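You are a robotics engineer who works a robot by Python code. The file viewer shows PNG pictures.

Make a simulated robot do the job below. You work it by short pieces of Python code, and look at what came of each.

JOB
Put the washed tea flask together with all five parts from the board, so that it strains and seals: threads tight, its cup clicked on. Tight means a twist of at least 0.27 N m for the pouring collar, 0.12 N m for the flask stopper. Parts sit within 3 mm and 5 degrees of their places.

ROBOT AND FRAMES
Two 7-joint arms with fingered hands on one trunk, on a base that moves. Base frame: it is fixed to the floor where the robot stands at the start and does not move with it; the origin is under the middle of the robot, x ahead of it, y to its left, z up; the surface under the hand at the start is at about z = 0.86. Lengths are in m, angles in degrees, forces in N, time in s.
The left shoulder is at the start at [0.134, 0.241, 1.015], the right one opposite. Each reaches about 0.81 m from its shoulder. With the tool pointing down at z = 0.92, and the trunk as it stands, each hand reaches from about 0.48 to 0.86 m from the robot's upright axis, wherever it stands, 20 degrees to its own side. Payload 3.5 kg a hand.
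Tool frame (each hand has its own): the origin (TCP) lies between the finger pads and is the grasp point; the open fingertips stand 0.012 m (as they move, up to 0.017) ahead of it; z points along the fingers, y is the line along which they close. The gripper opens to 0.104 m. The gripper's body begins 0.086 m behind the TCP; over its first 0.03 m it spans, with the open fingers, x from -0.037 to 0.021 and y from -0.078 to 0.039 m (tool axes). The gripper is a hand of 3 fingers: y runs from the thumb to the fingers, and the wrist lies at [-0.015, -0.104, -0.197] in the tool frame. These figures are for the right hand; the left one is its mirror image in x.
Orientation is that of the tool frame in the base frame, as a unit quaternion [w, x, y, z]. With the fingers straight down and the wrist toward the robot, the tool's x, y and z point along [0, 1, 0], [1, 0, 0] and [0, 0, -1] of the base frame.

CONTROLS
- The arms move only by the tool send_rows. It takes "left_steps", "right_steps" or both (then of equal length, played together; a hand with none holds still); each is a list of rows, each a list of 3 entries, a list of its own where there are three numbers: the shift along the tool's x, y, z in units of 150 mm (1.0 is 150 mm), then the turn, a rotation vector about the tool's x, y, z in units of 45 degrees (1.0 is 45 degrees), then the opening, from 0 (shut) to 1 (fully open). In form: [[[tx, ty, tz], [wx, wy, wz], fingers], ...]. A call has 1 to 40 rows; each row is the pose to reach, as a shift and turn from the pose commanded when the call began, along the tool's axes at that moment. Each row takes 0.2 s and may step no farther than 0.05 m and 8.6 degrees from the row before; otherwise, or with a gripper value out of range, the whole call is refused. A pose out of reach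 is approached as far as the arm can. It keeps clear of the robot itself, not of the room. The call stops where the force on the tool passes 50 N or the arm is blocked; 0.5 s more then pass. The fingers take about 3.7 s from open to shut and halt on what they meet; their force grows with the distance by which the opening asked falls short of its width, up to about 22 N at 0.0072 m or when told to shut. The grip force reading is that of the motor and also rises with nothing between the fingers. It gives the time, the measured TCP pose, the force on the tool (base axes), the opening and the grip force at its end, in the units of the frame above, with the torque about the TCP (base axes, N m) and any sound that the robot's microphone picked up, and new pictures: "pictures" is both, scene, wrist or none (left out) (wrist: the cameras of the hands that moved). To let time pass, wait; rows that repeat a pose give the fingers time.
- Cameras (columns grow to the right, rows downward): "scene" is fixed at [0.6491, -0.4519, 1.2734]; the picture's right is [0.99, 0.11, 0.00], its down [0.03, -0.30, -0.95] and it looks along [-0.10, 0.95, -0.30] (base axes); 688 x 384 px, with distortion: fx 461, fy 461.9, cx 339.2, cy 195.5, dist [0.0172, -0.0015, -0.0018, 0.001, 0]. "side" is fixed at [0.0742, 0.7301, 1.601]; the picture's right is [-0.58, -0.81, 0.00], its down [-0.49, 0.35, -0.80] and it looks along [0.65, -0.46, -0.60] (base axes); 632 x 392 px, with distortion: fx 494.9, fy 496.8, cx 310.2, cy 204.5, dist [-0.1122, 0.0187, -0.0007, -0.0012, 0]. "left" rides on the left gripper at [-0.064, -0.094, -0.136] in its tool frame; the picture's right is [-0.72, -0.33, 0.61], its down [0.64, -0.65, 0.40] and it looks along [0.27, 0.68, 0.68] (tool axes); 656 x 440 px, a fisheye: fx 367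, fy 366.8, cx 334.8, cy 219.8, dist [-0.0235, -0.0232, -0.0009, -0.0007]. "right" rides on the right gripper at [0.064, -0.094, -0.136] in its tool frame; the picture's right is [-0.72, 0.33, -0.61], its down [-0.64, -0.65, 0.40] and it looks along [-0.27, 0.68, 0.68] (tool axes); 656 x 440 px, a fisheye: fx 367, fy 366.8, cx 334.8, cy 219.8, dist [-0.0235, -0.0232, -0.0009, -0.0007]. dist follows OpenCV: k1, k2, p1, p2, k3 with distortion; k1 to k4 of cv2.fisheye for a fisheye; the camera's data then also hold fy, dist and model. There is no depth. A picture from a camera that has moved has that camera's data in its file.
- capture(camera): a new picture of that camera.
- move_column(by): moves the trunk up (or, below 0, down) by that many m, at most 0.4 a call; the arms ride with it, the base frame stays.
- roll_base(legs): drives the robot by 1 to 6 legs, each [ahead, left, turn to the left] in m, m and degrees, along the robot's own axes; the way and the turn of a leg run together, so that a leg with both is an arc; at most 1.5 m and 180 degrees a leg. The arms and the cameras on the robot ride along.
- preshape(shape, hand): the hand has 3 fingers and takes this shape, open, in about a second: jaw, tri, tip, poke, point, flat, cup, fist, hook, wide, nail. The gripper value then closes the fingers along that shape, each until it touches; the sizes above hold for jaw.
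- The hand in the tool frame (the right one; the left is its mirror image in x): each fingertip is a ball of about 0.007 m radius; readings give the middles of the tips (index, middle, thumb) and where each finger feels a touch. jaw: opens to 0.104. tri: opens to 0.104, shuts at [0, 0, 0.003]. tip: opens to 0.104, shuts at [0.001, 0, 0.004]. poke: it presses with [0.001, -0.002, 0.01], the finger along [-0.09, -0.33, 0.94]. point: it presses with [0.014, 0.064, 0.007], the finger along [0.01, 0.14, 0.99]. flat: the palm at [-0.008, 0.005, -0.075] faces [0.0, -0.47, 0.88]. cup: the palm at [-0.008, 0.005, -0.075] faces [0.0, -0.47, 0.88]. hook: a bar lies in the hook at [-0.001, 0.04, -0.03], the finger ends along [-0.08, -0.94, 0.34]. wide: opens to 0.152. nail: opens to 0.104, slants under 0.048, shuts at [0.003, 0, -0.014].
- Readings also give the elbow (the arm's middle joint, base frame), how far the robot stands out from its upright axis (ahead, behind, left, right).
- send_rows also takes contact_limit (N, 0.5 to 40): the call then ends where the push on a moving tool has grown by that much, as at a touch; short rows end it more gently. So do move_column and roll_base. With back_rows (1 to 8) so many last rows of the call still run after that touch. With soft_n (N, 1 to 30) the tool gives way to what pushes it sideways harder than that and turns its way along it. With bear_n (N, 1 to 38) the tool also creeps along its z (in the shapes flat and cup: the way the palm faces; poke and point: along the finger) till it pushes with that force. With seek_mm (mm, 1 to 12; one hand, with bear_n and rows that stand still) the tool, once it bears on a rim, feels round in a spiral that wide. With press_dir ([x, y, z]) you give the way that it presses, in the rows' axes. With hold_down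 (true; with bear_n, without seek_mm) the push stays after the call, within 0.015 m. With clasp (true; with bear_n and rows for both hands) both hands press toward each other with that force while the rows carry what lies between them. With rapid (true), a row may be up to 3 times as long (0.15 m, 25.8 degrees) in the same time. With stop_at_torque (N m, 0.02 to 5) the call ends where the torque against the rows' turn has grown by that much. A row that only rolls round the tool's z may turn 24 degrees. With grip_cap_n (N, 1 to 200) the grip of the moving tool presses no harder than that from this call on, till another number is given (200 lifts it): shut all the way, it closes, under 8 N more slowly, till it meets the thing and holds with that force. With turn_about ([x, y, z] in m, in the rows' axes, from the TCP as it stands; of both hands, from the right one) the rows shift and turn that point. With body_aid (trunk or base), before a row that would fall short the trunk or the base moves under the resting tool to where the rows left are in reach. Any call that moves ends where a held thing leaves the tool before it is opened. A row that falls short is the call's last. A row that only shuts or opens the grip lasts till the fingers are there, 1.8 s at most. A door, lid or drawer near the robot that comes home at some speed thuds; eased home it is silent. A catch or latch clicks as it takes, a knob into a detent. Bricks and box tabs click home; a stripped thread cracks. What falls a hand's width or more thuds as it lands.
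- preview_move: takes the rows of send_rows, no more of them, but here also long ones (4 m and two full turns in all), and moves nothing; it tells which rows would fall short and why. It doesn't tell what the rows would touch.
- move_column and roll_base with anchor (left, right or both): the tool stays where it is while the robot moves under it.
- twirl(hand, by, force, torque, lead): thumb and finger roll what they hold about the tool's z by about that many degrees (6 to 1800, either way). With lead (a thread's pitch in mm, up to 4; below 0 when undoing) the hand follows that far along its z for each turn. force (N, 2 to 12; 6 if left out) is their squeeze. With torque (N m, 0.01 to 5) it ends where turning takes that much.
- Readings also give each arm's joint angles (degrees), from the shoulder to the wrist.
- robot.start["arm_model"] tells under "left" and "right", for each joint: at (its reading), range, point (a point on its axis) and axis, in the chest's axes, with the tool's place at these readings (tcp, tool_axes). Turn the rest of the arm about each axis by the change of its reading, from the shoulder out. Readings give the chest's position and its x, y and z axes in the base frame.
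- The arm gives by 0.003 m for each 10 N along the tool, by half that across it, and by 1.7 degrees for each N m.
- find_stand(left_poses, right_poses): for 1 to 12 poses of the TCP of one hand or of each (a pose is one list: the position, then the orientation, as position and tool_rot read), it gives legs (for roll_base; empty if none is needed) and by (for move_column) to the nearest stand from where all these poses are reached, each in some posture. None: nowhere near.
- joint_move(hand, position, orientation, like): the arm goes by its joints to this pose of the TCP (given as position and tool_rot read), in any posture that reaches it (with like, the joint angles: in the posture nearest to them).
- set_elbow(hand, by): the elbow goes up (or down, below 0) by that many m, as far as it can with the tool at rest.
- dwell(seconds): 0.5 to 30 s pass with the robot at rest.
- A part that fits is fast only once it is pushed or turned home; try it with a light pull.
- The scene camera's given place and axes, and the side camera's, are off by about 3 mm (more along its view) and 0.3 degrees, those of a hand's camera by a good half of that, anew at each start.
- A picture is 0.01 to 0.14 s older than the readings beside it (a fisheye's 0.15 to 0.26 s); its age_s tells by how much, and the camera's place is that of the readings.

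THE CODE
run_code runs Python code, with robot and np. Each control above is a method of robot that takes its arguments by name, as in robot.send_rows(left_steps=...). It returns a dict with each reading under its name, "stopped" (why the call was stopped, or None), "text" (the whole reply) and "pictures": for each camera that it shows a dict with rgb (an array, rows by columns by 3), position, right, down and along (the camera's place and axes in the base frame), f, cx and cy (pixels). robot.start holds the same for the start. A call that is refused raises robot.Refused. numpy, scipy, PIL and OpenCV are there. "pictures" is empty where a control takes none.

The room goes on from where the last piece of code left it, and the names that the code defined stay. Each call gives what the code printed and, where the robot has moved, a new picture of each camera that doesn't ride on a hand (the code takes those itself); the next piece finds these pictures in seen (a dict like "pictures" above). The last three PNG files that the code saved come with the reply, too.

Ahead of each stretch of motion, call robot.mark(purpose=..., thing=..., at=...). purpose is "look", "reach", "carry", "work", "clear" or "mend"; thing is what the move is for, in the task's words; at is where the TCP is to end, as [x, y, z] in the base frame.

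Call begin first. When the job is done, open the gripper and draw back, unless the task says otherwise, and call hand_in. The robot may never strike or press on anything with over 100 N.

Request:
begin()

```text
The code runs in /workdir/runs/start0.
time: 0.0
left_position: [0.3359, 0.3805, 1.227]
left_tool_rot: [0.0, 0.707, 0.707, 0.0]
left_force: [0.3, -0.5, 0.1]
left_ft_torque: [-0.02, 0.0, 0.02]
left_finger_gap: 0.1035
left_finger_force: 0.2
left_shape: jaw
left_fingertips: [[-0.006, 0.0579, 0.0036], [0.0108, 0.0591, 0.0035], [-0.0002, -0.0593, 0.002]]
left_joint angles: [41.0, 125.9, 37.0, 90.9, 126.3, -105.1, 22.3]
left_elbow: [0.0838, 0.4745, 1.1999]
right_position: [0.4947, 0.0386, 1.2548]
right_tool_rot: [0.0, 0.707, 0.707, 0.0]
right_force: [-0.4, 0.3, 0.4]
right_ft_torque: [0.02, 0.05, -0.01]
right_finger_gap: 0.1034
right_finger_force: 0.0
right_shape: jaw
right_fingertips: [[0.006, 0.0575, 0.0024], [-0.0108, 0.0595, 0.0041], [0.0002, -0.0587, 0.0017]]
right_joint angles: [159.7, -13.4, -61.7, 34.0, 76.7, -115.2, 47.8]
right_elbow: [0.3055, -0.1465, 1.2454]
trunk travel left (down, up): [-0.115, 0.639]
robot x, y, heading: [0.0012, -0.0037, -0.2]
stands out: [0.571, 0.24, 0.549, 0.304]
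chest position: [0.1155, 0.0006, 1.0211]
chest axes: [[0.9473, 0.0, -0.3203], [0.0, 1.0, 0.0], [0.3203, 0.0, 0.9473]]
at 0 s; pictures: scene, side
```

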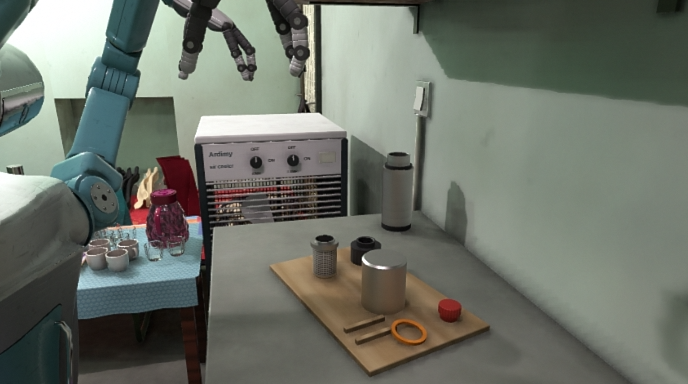

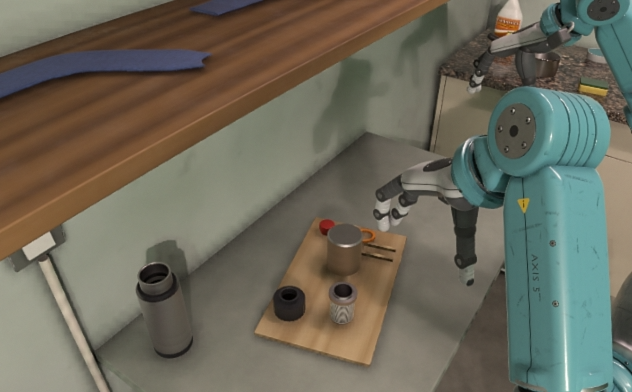

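```python
import cv2, json
from PIL import Image
print(robot.start.keys())
print(robot.start['text'] if 'text' in robot.start else '')
P={}
for c in ['scene','side','left','right']:
    r=robot.capture(camera=c)
    P[c]=r['pictures'][c]
    print(c,{k:v for k,v in P[c].items() if k!='rgb'})
def crop(p,x0,y0,x1,y1,s,name):
    im=p['rgb'] if isinstance(p,dict) else p
    a=cv2.resize(np.ascontiguousarray(im[y0:y1,x0:x1]),None,fx=s,fy=s,interpolation=cv2.INTER_CUBIC)
    Image.fromarray(a).save(name)
crop(P['scene'],260,140,500,384,5,'a.png')
crop(P['side'],120,200,420,380,4,'b.png')
Image.fromarray(np.hstack([P['left']['rgb'],P['right']['rgb']])).save('c.png')
print(robot.start['arm_model'])
```

```text
dict_keys(['stopped', 'text', 'time', 'left_position', 'left_tool_rot', 'left_force', 'left_ft_torque', 'left_finger_gap', 'left_finger_force', 'left_shape', 'left_fingertips', 'left_joint angles', 'left_elbow', 'right_position', 'right_tool_rot', 'right_force', 'right_ft_torque', 'right_finger_gap', 'right_finger_force', 'right_shape', 'right_fingertips', 'right_joint angles', 'right_elbow', 'trunk travel left (down, up)', 'robot x, y, heading', 'stands out', 'chest position', 'chest axes', 'pictures', 'arm_model'])
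time: 0.0
left_position: [0.3359, 0.3805, 1.227]
left_tool_rot: [0.0, 0.707, 0.707, 0.0]
left_force: [0.3, -0.5, 0.1]
left_ft_torque: [-0.02, 0.0, 0.02]
left_finger_gap: 0.1035
left_finger_force: 0.2
left_shape: jaw
left_fingertips: [[-0.006, 0.0579, 0.0036], [0.0108, 0.0591, 0.0035], [-0.0002, -0.0593, 0.002]]
left_joint angles: [41.0, 125.9, 37.0, 90.9, 126.3, -105.1, 22.3]
left_elbow: [0.0838, 0.4745, 1.1999]
right_position: [0.4947, 0.0386, 1.2548]
right_tool_rot: [0.0, 0.707, 0.707, 0.0]
right_force: [-0.4, 0.3, 0.4]
right_ft_torque: [0.02, 0.05, -0.01]
right_finger_gap: 0.1034
right_finger_force: 0.0
right_shape: jaw
right_fingertips: [[0.006, 0.0575, 0.0024], [-0.0108, 0.0595, 0.0041], [0.0002, -0.0587, 0.0017]]
right_joint angles: [159.7, -13.4, -61.7, 34.0, 76.7, -115.2, 47.8]
right_elbow: [0.3055, -0.1465, 1.2454]
trunk travel left (down, up): [-0.115, 0.639]
robot x, y, heading: [0.0012, -0.0037, -0.2]
stands out: [0.571, 0.24, 0.549, 0.304]
chest position: [0.1155, 0.0006, 1.0211]
chest axes: [[0.9473, 0.0, -0.3203], [0.0, 1.0, 0.0], [0.3203, 0.0, 0.9473]]
scene {'position': array([ 0.6491, -0.4519,  1.2734]), 'right': array([0.9944, 0.1055, 0.    ]), 'down': array([ 0.0317, -0.2986, -0.9539]), 'along': array([-0.1006,  0.9485, -0.3002]), 'f': 461.0, 'cx': 339.2, 'cy': 195.5, 'fy': 461.9, 'dist': array([ 0.0172, -0.0015, -0.0018,  0.001 ,  0.    ]), 'model': 'radial', 'age_s': 0.025}
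side {'position': array([0.0742, 0.7301, 1.601 ]), 'right': array([-0.581 , -0.8139,  0.    ]), 'down': array([-0.4917,  0.351 , -0.7969]), 'along': array([ 0.6486, -0.463 , -0.6041]), 'f': 494.9, 'cx': 310.2, 'cy': 204.5, 'fy': 496.8, 'dist': array([-0.1122,  0.0187, -0.0007, -0.0012,  0.    ]), 'model': 'radial', 'age_s': 0.029}
left {'position': array([0.244 , 0.3157, 1.3615]), 'right': array([-0.3268, -0.7187, -0.6137]), 'down': array([-0.6523,  0.6415, -0.4038]), 'along': array([ 0.6839,  0.2684, -0.6783]), 'f': 367.0, 'cx': 334.8, 'cy': 219.8, 'fy': 366.8, 'dist': array([-0.0235, -0.0232, -0.0009, -0.0007]), 'model': 'fisheye', 'age_s': 0.238}
right {'position': array([0.3996, 0.1031, 1.3915]), 'right': array([ 0.3253, -0.7201,  0.6129]), 'down': array([-0.6534, -0.6397, -0.4047]), 'along': array([ 0.6836, -0.2688, -0.6786]), 'f': 367.0, 'cx': 334.8, 'cy': 219.8, 'fy': 366.8, 'dist': array([-0.0235, -0.0232, -0.0009, -0.0007]), 'model': 'fisheye', 'age_s': 0.228}
{'left': {'at': [41.0, 125.94, 37.01, 90.89, 126.32, -105.08, 22.27], 'range': [[-66.0, 170.0], [-23.0, 147.0], [-147.0, 147.0], [2.0, 144.0], [-164.0, 164.0], [-115.0, 115.0], [-172.0, 172.0]], 'point': [[0.02, 0.1735, 0.0], [0.02, 0.2405, 0.0], [-0.0148, 0.3138, 0.0401], [-0.088, 0.4745, 0.1592], [-0.0732, 0.465, 0.2512], [-0.0185, 0.3958, 0.4187], [0.0269, 0.3958, 0.3876]], 'axis': [[0.0, -1.0, 0.0], [0.7547, 0.0, 0.656], [0.3851, -0.8096, -0.443], [0.8785, 0.4687, -0.093], [-0.2889, 0.3659, -0.8847], [-0.2136, -0.9254, -0.313], [-0.8259, -0.0001, 0.5637]], 'slides': [False, False, False, False, False, False, False], 'tcp': [0.1436, 0.3807, 0.2653], 'tool_axes': [[-0.0001, 1.0, 0.0], [0.9473, 0.0001, 0.3204], [0.3204, 0.0, -0.9473]]}, 'right': {'at': [159.71, -13.36, -61.72, 33.97, 76.69, -115.17, 47.79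], 'range': [[-66.0, 170.0], [-23.0, 147.0], [-147.0, 147.0], [2.0, 144.0], [-164.0, 164.0], [-115.0, 115.0], [-172.0, 172.0]], 'point': [[0.02, -0.1735, 0.0], [0.02, -0.2405, 0.0], [0.0505, -0.2196, 0.0826], [0.107, -0.1462, 0.2745], [0.124, -0.1032, 0.3558], [0.1225, 0.0238, 0.4963], [0.1679, 0.0237, 0.4653]], 'axis': [[0.0, -1.0, 0.0], [0.9379, 0.0, -0.3468], [0.3374, 0.2311, 0.9125], [-0.7881, -0.4609, 0.4081], [-0.0079, 0.6705, 0.7419], [0.4175, -0.6719, 0.6117], [0.8257, -0.0004, -0.564]], 'slides': [False, False, False, False, False, False, False], 'tcp': [0.2845, 0.0388, 0.3428], 'tool_axes': [[0.0003, 1.0, -0.0002], [0.9474, -0.0003, 0.32], [0.32, -0.0003, -0.9474]]}}
at 0 s; pictures: a.png, b.png, c.png
```

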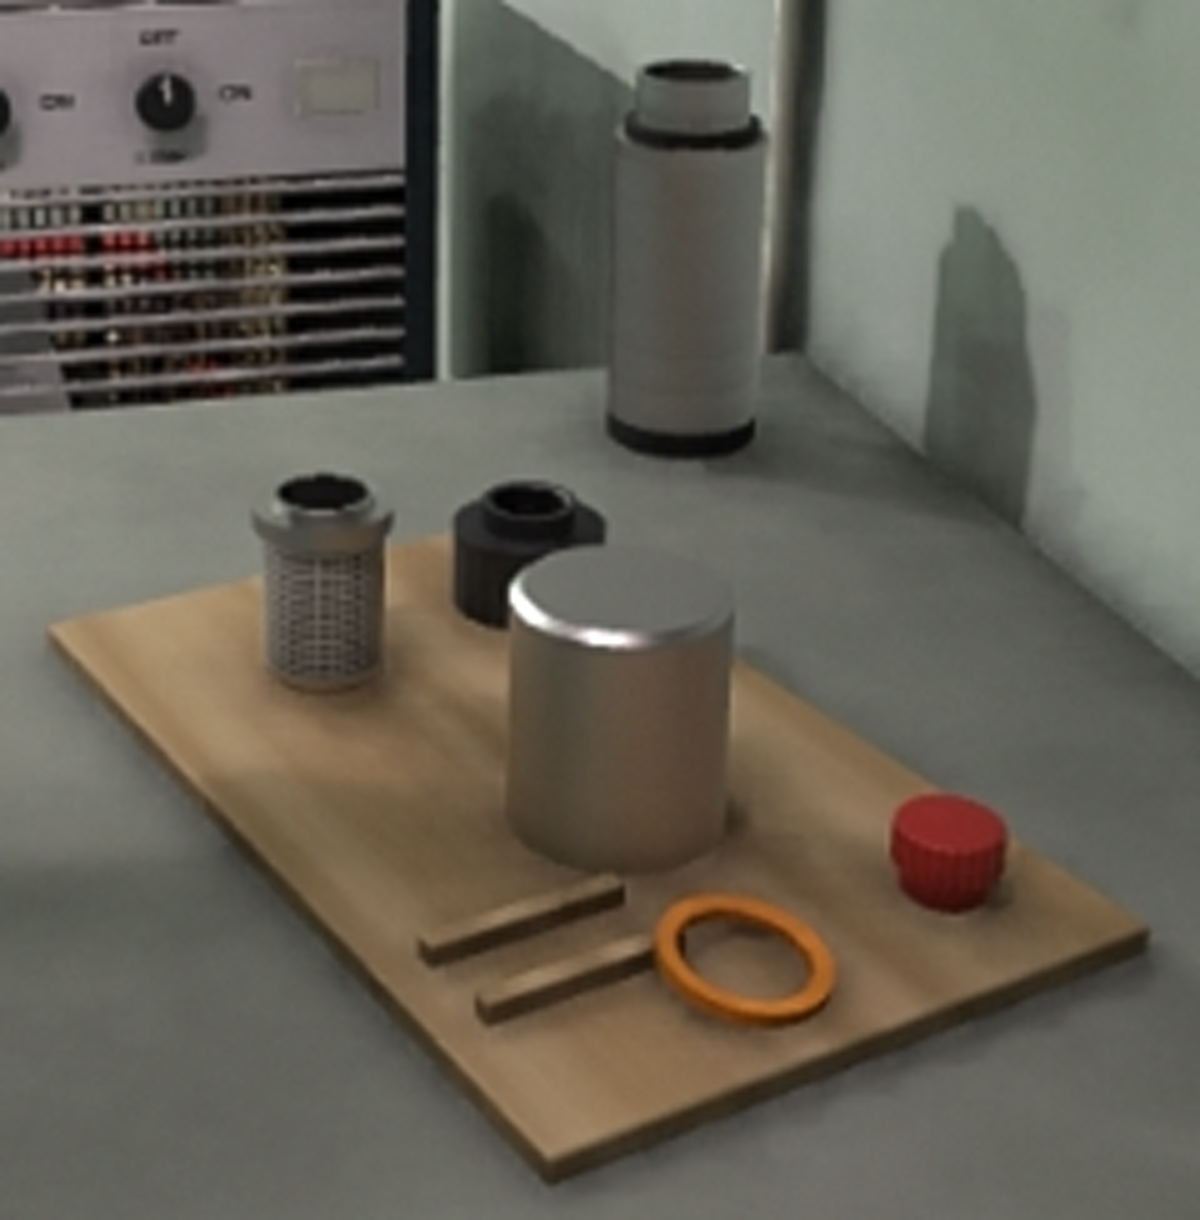

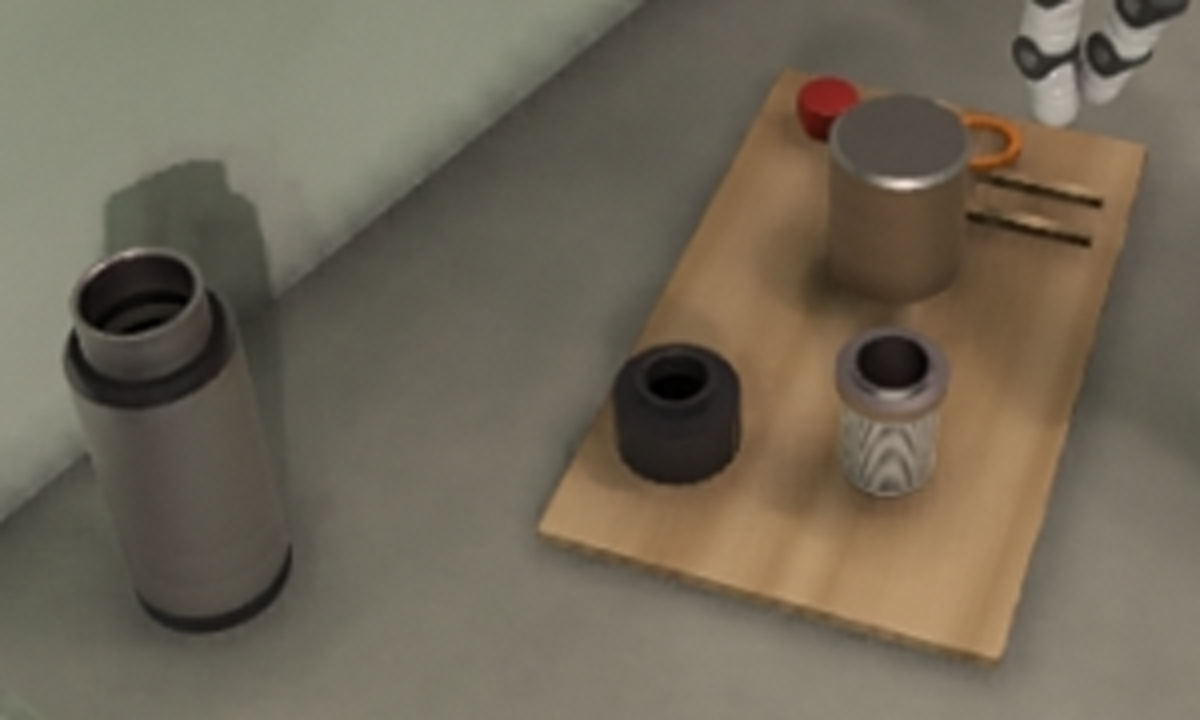

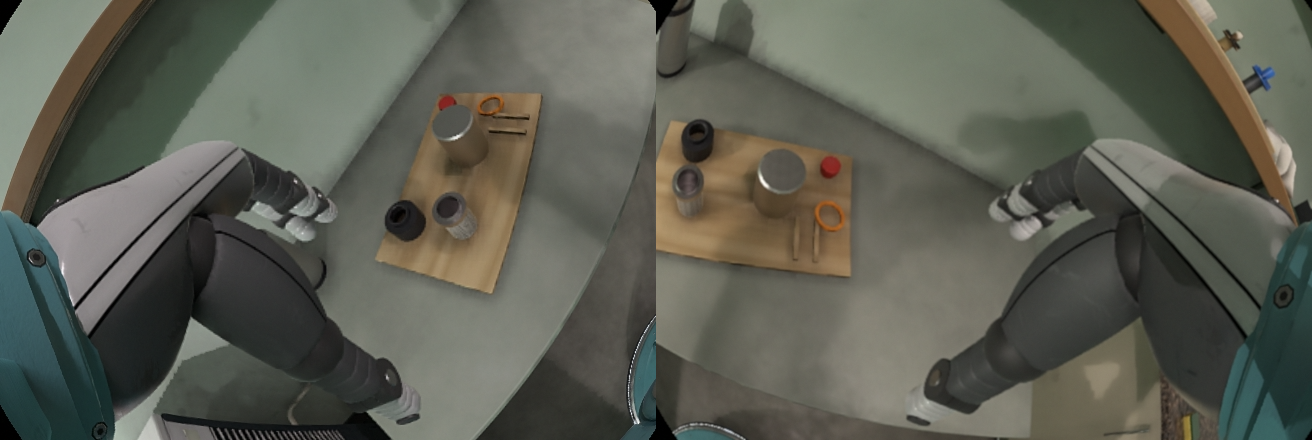

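```python
def avg(c,n=8):
    ps=[robot.capture(camera=c)['pictures'][c] for _ in range(n)]
    p=dict(ps[-1]); p['rgb']=np.clip(np.mean([q['rgb'].astype(float) for q in ps],0)+.5,0,255).astype(np.uint8)
    for k in ['position','right','down','along']: p[k]=np.mean([q[k] for q in ps],0)
    return p
def K(p): return np.array([[p['f'],0,p['cx']],[0,p['fy'],p['cy']],[0,0,1.]])
def Rm(p): return np.array([p['right'],p['down'],p['along']],float)
def proj(p,X):
    X=np.atleast_2d(np.array(X,float)); C=(X-p['position'])@Rm(p).T
    if p['model']=='fisheye':
        r=np.hypot(C[:,0],C[:,1]); th=np.arctan2(r,C[:,2]); k=p['dist']
        td=th*(1+k[0]*th**2+k[1]*th**4+k[2]*th**6+k[3]*th**8)
        x=C[:,0]/np.maximum(r,1e-12)*td; y=C[:,1]/np.maximum(r,1e-12)*td
    else:
        a=C[:,0]/C[:,2]; b=C[:,1]/C[:,2]; k=p['dist']; r2=a*a+b*b
        g=1+k[0]*r2+k[1]*r2**2+k[4]*r2**3
        x=a*g+2*k[2]*a*b+k[3]*(r2+2*a*a); y=b*g+k[2]*(r2+2*b*b)+2*k[3]*a*b
    return np.stack([p['f']*x+p['cx'],p['fy']*y+p['cy']],1)
def ray(p,u,v):
    pt=np.array([[[u,v]]],float)
    if p['model']=='fisheye': n=cv2.fisheye.undistortPoints(pt,K(p),np.array(p['dist'],float))[0,0]
    else: n=cv2.undistortPoints(pt,K(p),np.array(p['dist'],float))[0,0]
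    d=np.array([n[0],n[1],1.])@Rm(p); return d/np.linalg.norm(d)
def onz(p,u,v,z):
    d=ray(p,u,v); return p['position']+d*(z-p['position'][2])/d[2]
def tri(obs):
    A=np.zeros((3,3));b=np.zeros(3)
    for p,u,v in obs:
        d=ray(p,u,v);M=np.eye(3)-np.outer(d,d);A+=M;b+=M@p['position']
    X=np.linalg.solve(A,b)
    return X,[np.round(proj(p,X)[0]-[u,v],1) for p,u,v in obs]
def zoom(p,x0,y0,x1,y1,s,name=None,curves=(),gamma=1.0,grid=10):
    im=p['rgb']
    a=cv2.resize(np.ascontiguousarray(im[y0:y1,x0:x1]),None,fx=s,fy=s,interpolation=cv2.INTER_CUBIC)
    if gamma!=1: a=(255*(a/255.)**gamma).astype(np.uint8)
    a=np.ascontiguousarray(a)
    if grid:
        for x in range((x0//grid+1)*grid,x1,grid):
            X=int((x-x0+.5)*s); cv2.line(a,(X,0),(X,8),(255,255,0),1); cv2.putText(a,str(x),(X-12,20),0,.38,(255,255,0),1)
        for y in range((y0//grid+1)*grid,y1,grid):
            Y=int((y-y0+.5)*s); cv2.line(a,(0,Y),(8,Y),(255,255,0),1); cv2.putText(a,str(y),(10,Y+4),0,.38,(255,255,0),1)
    for cu in curves:
        q=(proj(p,cu)-[x0,y0]+.5)*s-.5
        for pt in q: cv2.circle(a,(int(round(pt[0])),int(round(pt[1]))),1,(0,255,0),-1)
    if name: Image.fromarray(a).save(name)
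    return a
def circ(x,y,z,r,n=48):
    t=np.linspace(0,2*np.pi,n,endpoint=False); return np.stack([x+r*np.cos(t),y+r*np.sin(t),z+0*t],1)
P0={c:avg(c) for c in ['scene','side','left','right']}
print(robot.capture(camera='scene').get('time'))
zoom(P0['right'],0,110,220,290,6,'a.png',gamma=.8)
zoom(P0['left'],370,80,550,260,7,'b.png',gamma=.8)
zoom(P0['scene'],330,285,480,365,9,'c.png',gamma=.8)
```

```text
None
at 0 s; pictures: a.png, b.png, c.png
```

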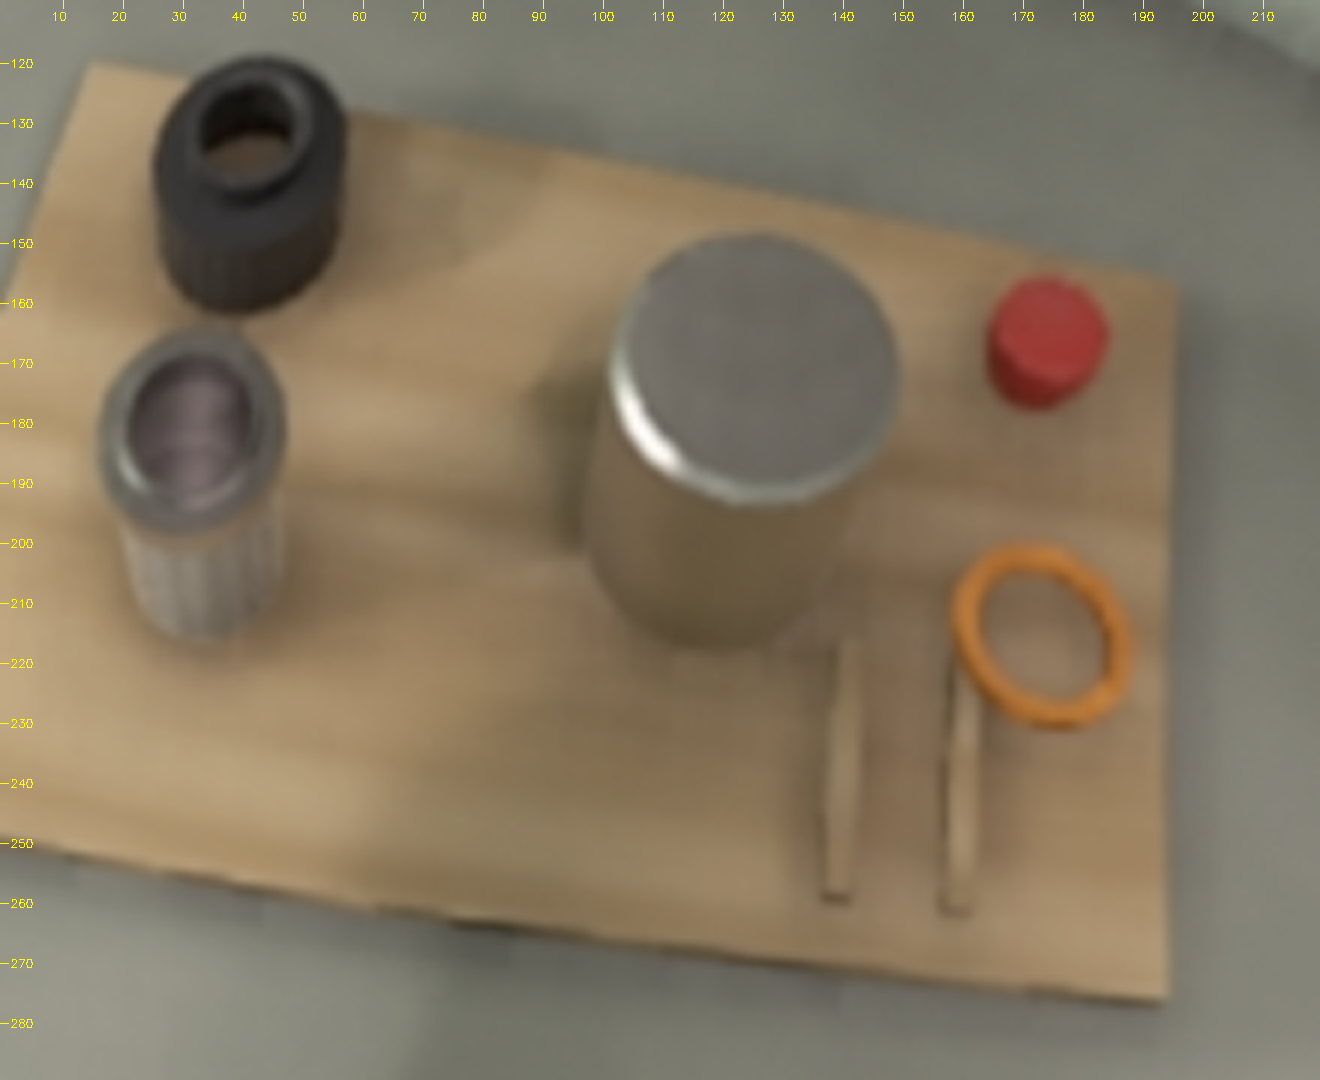

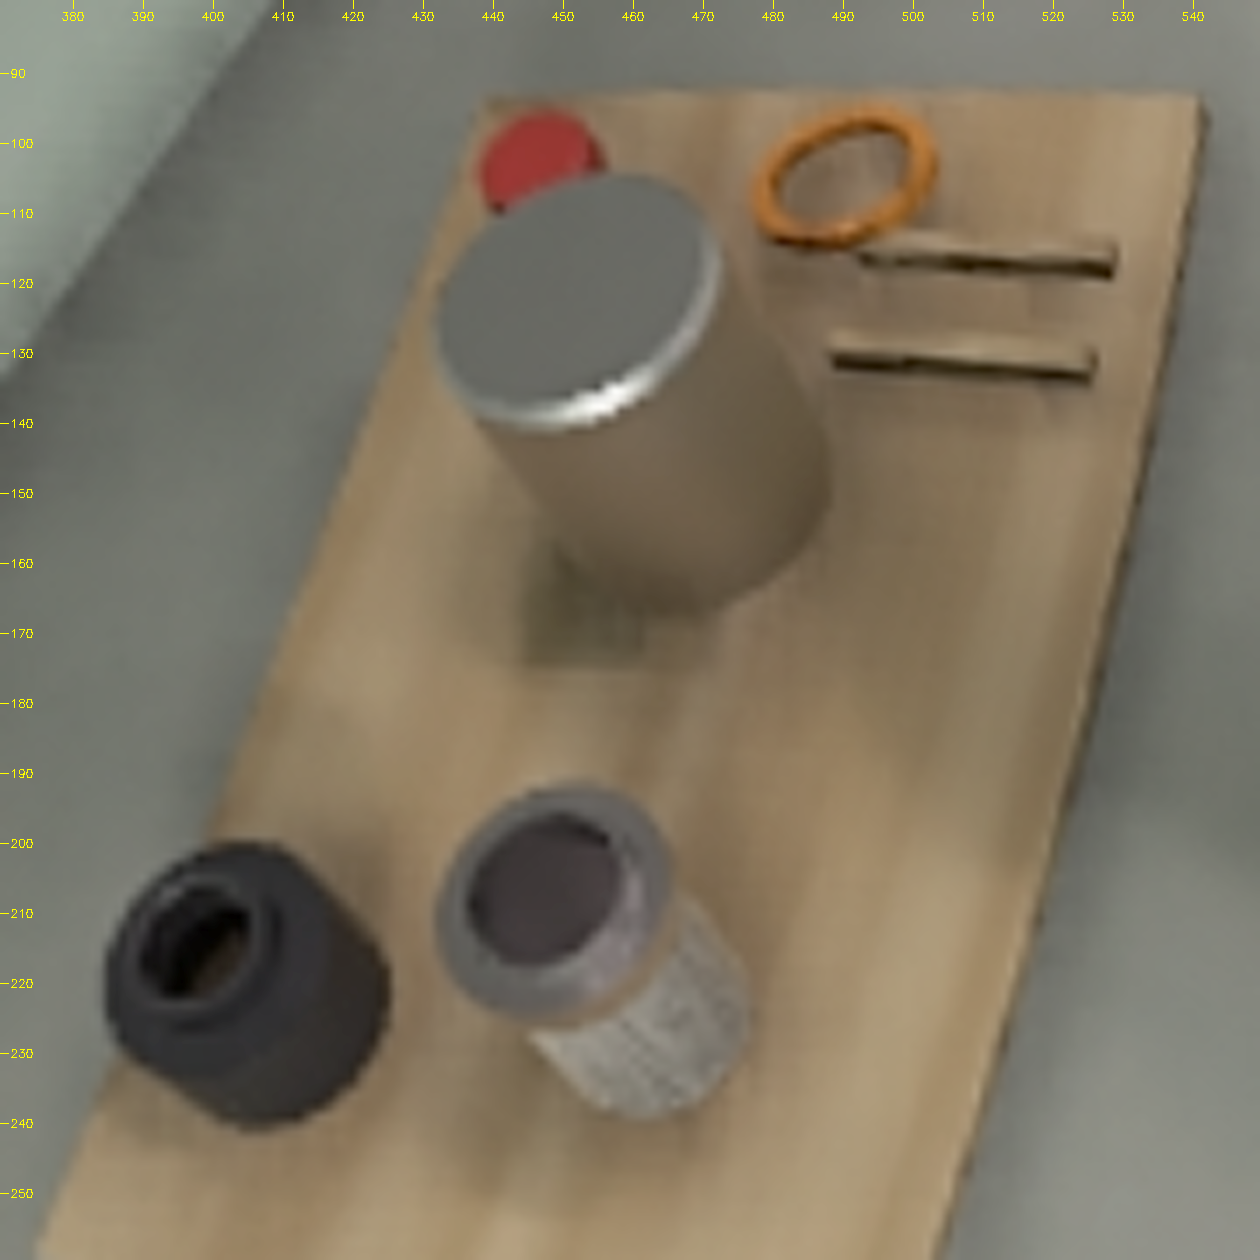

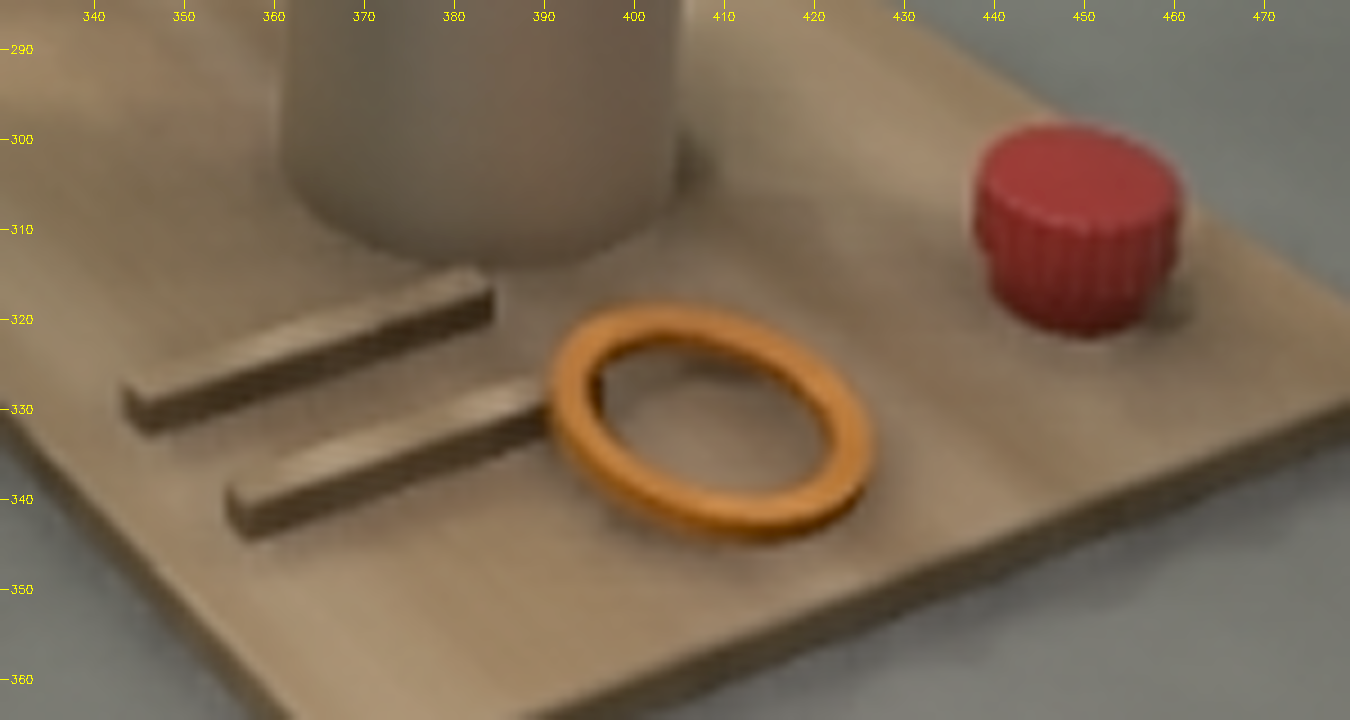

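```python
a=zoom(P0['scene'],370,142,425,242,11,gamma=.8)
b=zoom(P0['side'],125,255,205,365,10,gamma=.7)
Image.fromarray(np.hstack([a,b])).save('a.png')
zoom(P0['scene'],300,225,410,295,12,'b.png',gamma=.6)
zoom(P0['side'],245,210,415,370,8,'c.png',gamma=.7)
```

```text
at 0 s; pictures: a.png, b.png, c.png
```

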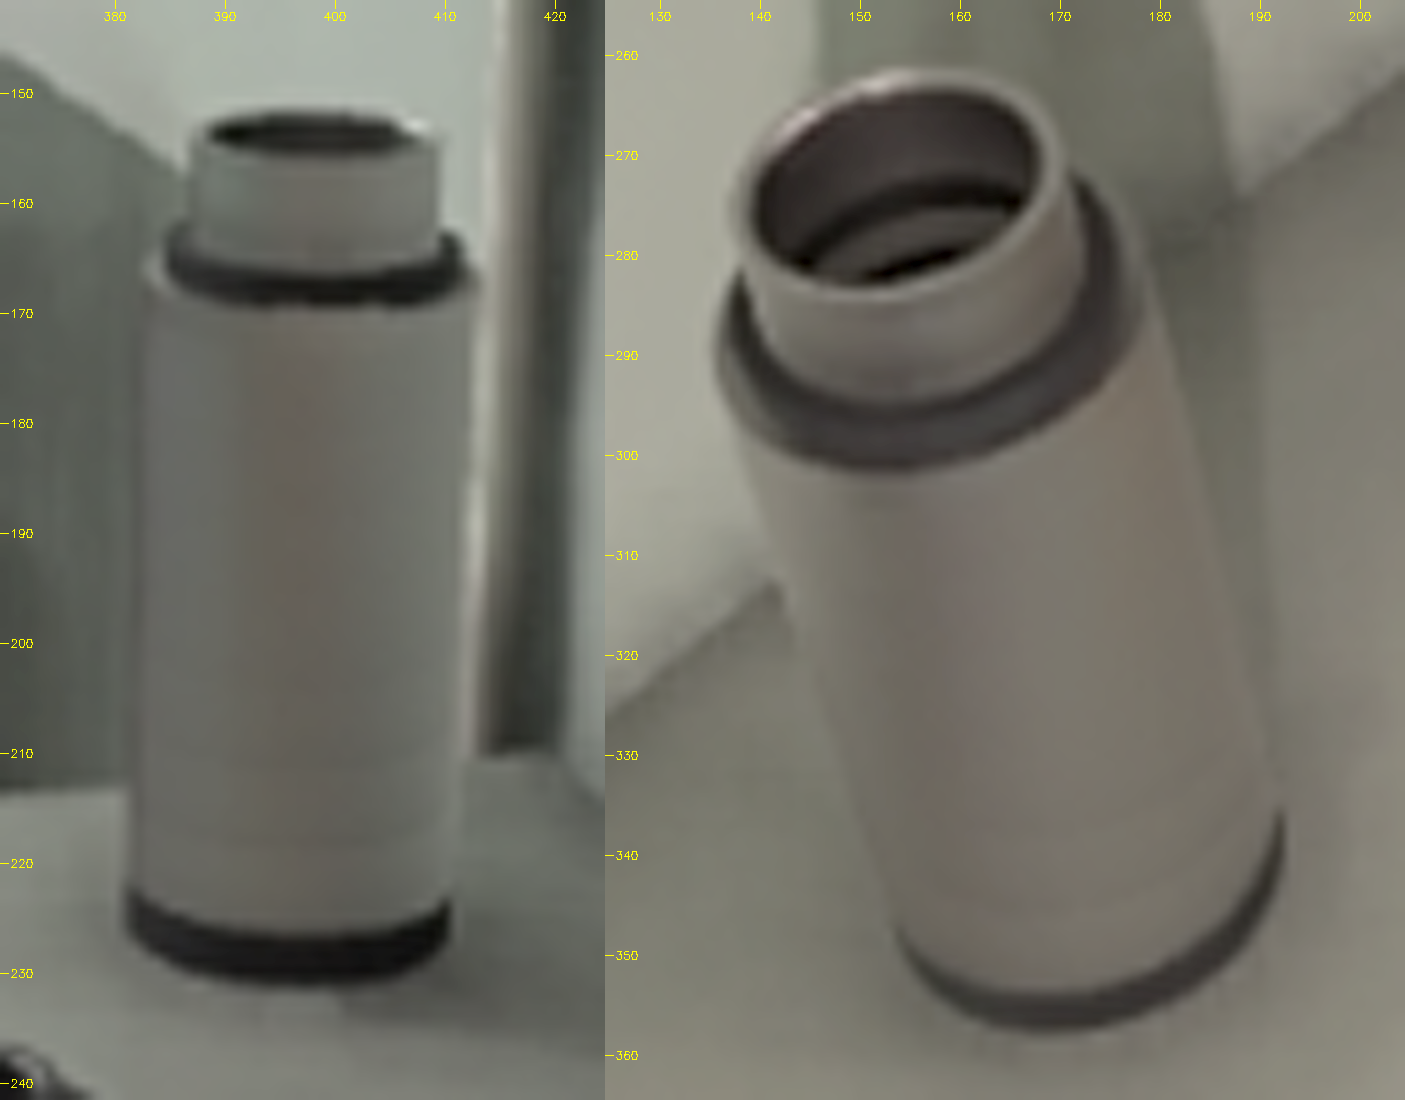

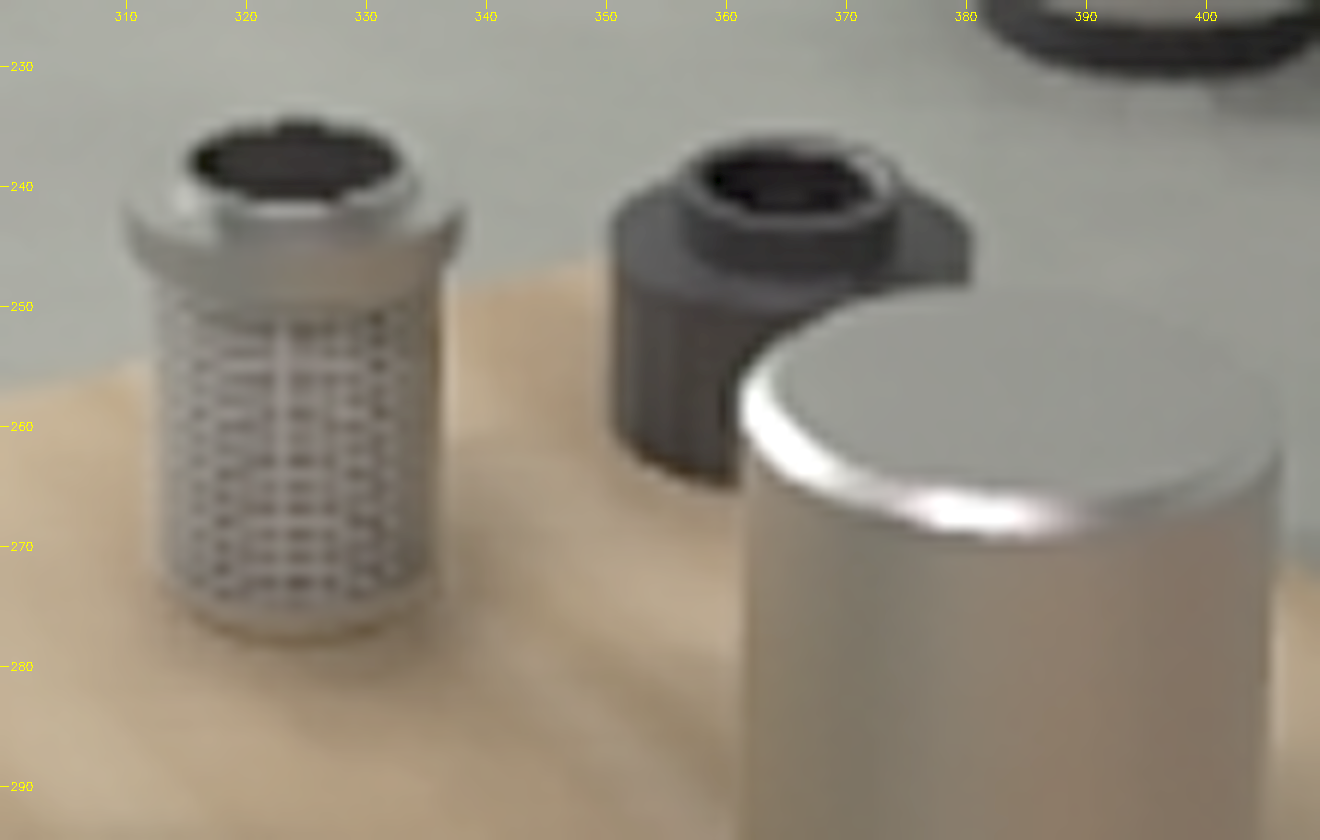

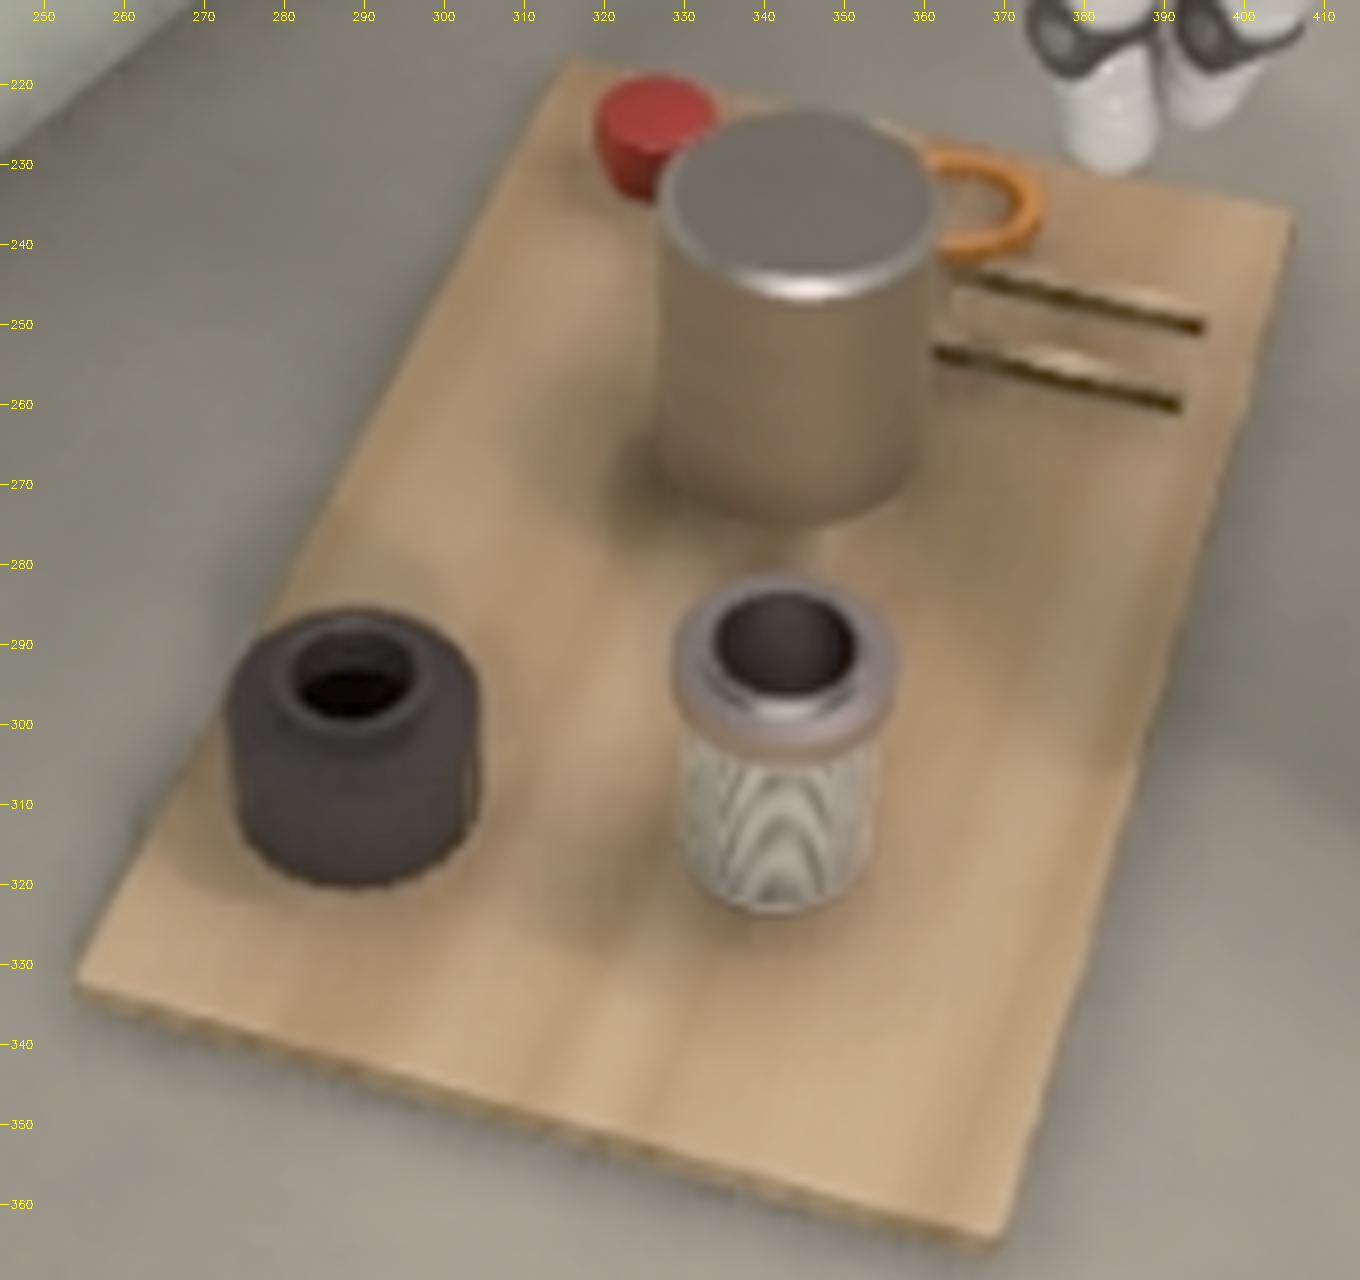

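```python
np.set_printoptions(precision=4,suppress=True,linewidth=150)
OB={
'flask':dict(scene=(397.9,153.8),side=(153.8,272.9)),
'strainer':dict(scene=(324.2,238.0),side=(342.6,290.0),left=(447.4,206.6),right=(31.2,180.8)),
'collar':dict(scene=(365.3,239.6),side=(288.8,293.9),left=(397.2,214.1),right=(40.8,131.2)),
'cup':dict(scene=(384.1,257.2),side=(344.8,233.8),left=(450.9,120.9),right=(126.5,169.8)),
'stopper':dict(scene=(449.5,304.3),side=(326.6,223.8),right=(174.7,164.2)),
'ring':dict(scene=(408.6,330.6),left=(490.2,104.8),right=(173.3,215.3)),
'b1':dict(scene=(370.1,371.5),side=(406.1,236),left=(540.9,93.1),right=(194,275.8)),
'b2':dict(scene=(489.1,325.1),side=(315.8,216.6),left=(439.1,93.4),right=(196.5,157)),
'b3':dict(scene=(269.1,265.1),side=(369.5,364.5)),
'b4':dict(side=(253.9,332),right=(14.5,119.8)),
}
for k,o in OB.items():
    X,e=tri([(P0[c],*uv) for c,uv in o.items()]); print(k,X,e)
zoom(P0['scene'],0,0,688,384,2,'a.png',gamma=.7,grid=40)
zoom(P0['side'],0,0,632,392,2,'b.png',gamma=.7,grid=40)
Image.fromarray(np.vstack([zoom(P0['left'],0,0,656,440,2,gamma=.7,grid=40),zoom(P0['right'],0,0,656,440,2,gamma=.7,grid=40)])).save('c.png')
```

```text
flask [0.6732 0.6102 1.0427] [array([-0.2,  0.2]), array([-0.3, -0.5])]
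strainer [0.5383 0.3251 0.944 ] [array([-0.4,  0.4]), array([1. , 0.1]), array([-1. ,  0.6]), array([ 0.7, -1.1])]
collar [0.6105 0.395  0.9149] [array([-0.4,  0.3]), array([ 0.5, -0.2]), array([-0.9,  0.7]), array([ 0.8, -0.3])]
cup [0.6487 0.2328 0.9537] [array([-0.5,  0.6]), array([0.7, 0.1]), array([-1.1,  0.2]), array([ 0.6, -0.7])]
stopper [0.7525 0.2007 0.8942] [array([-0.5,  0.1]), array([-0. ,  0.3]), array([ 0.7, -0.5])]
ring [0.687  0.1448 0.8788] [array([-1.1,  0.3]), array([-0.9,  0.3]), array([1.1, 0. ])]
b1 [0.6349 0.0609 0.8695] [array([-0.6, -0.2]), array([0.7, 0.5]), array([-0.7,  0.5]), array([ 1.4, -0.7])]
b2 [0.8121 0.1864 0.8701] [array([-0.5,  0.3]), array([0.3, 0.1]), array([-0.9,  0.2]), array([0.6, 0.1])]
b3 [0.4258 0.3523 0.8713] [array([ 0.3, -0.1]), array([0.3, 0.2])]
b4 [0.6018 0.4799 0.8735] [array([0., 0.]), array([ 0. , -0.1])]
at 0 s; pictures: a.png, b.png, c.png
```

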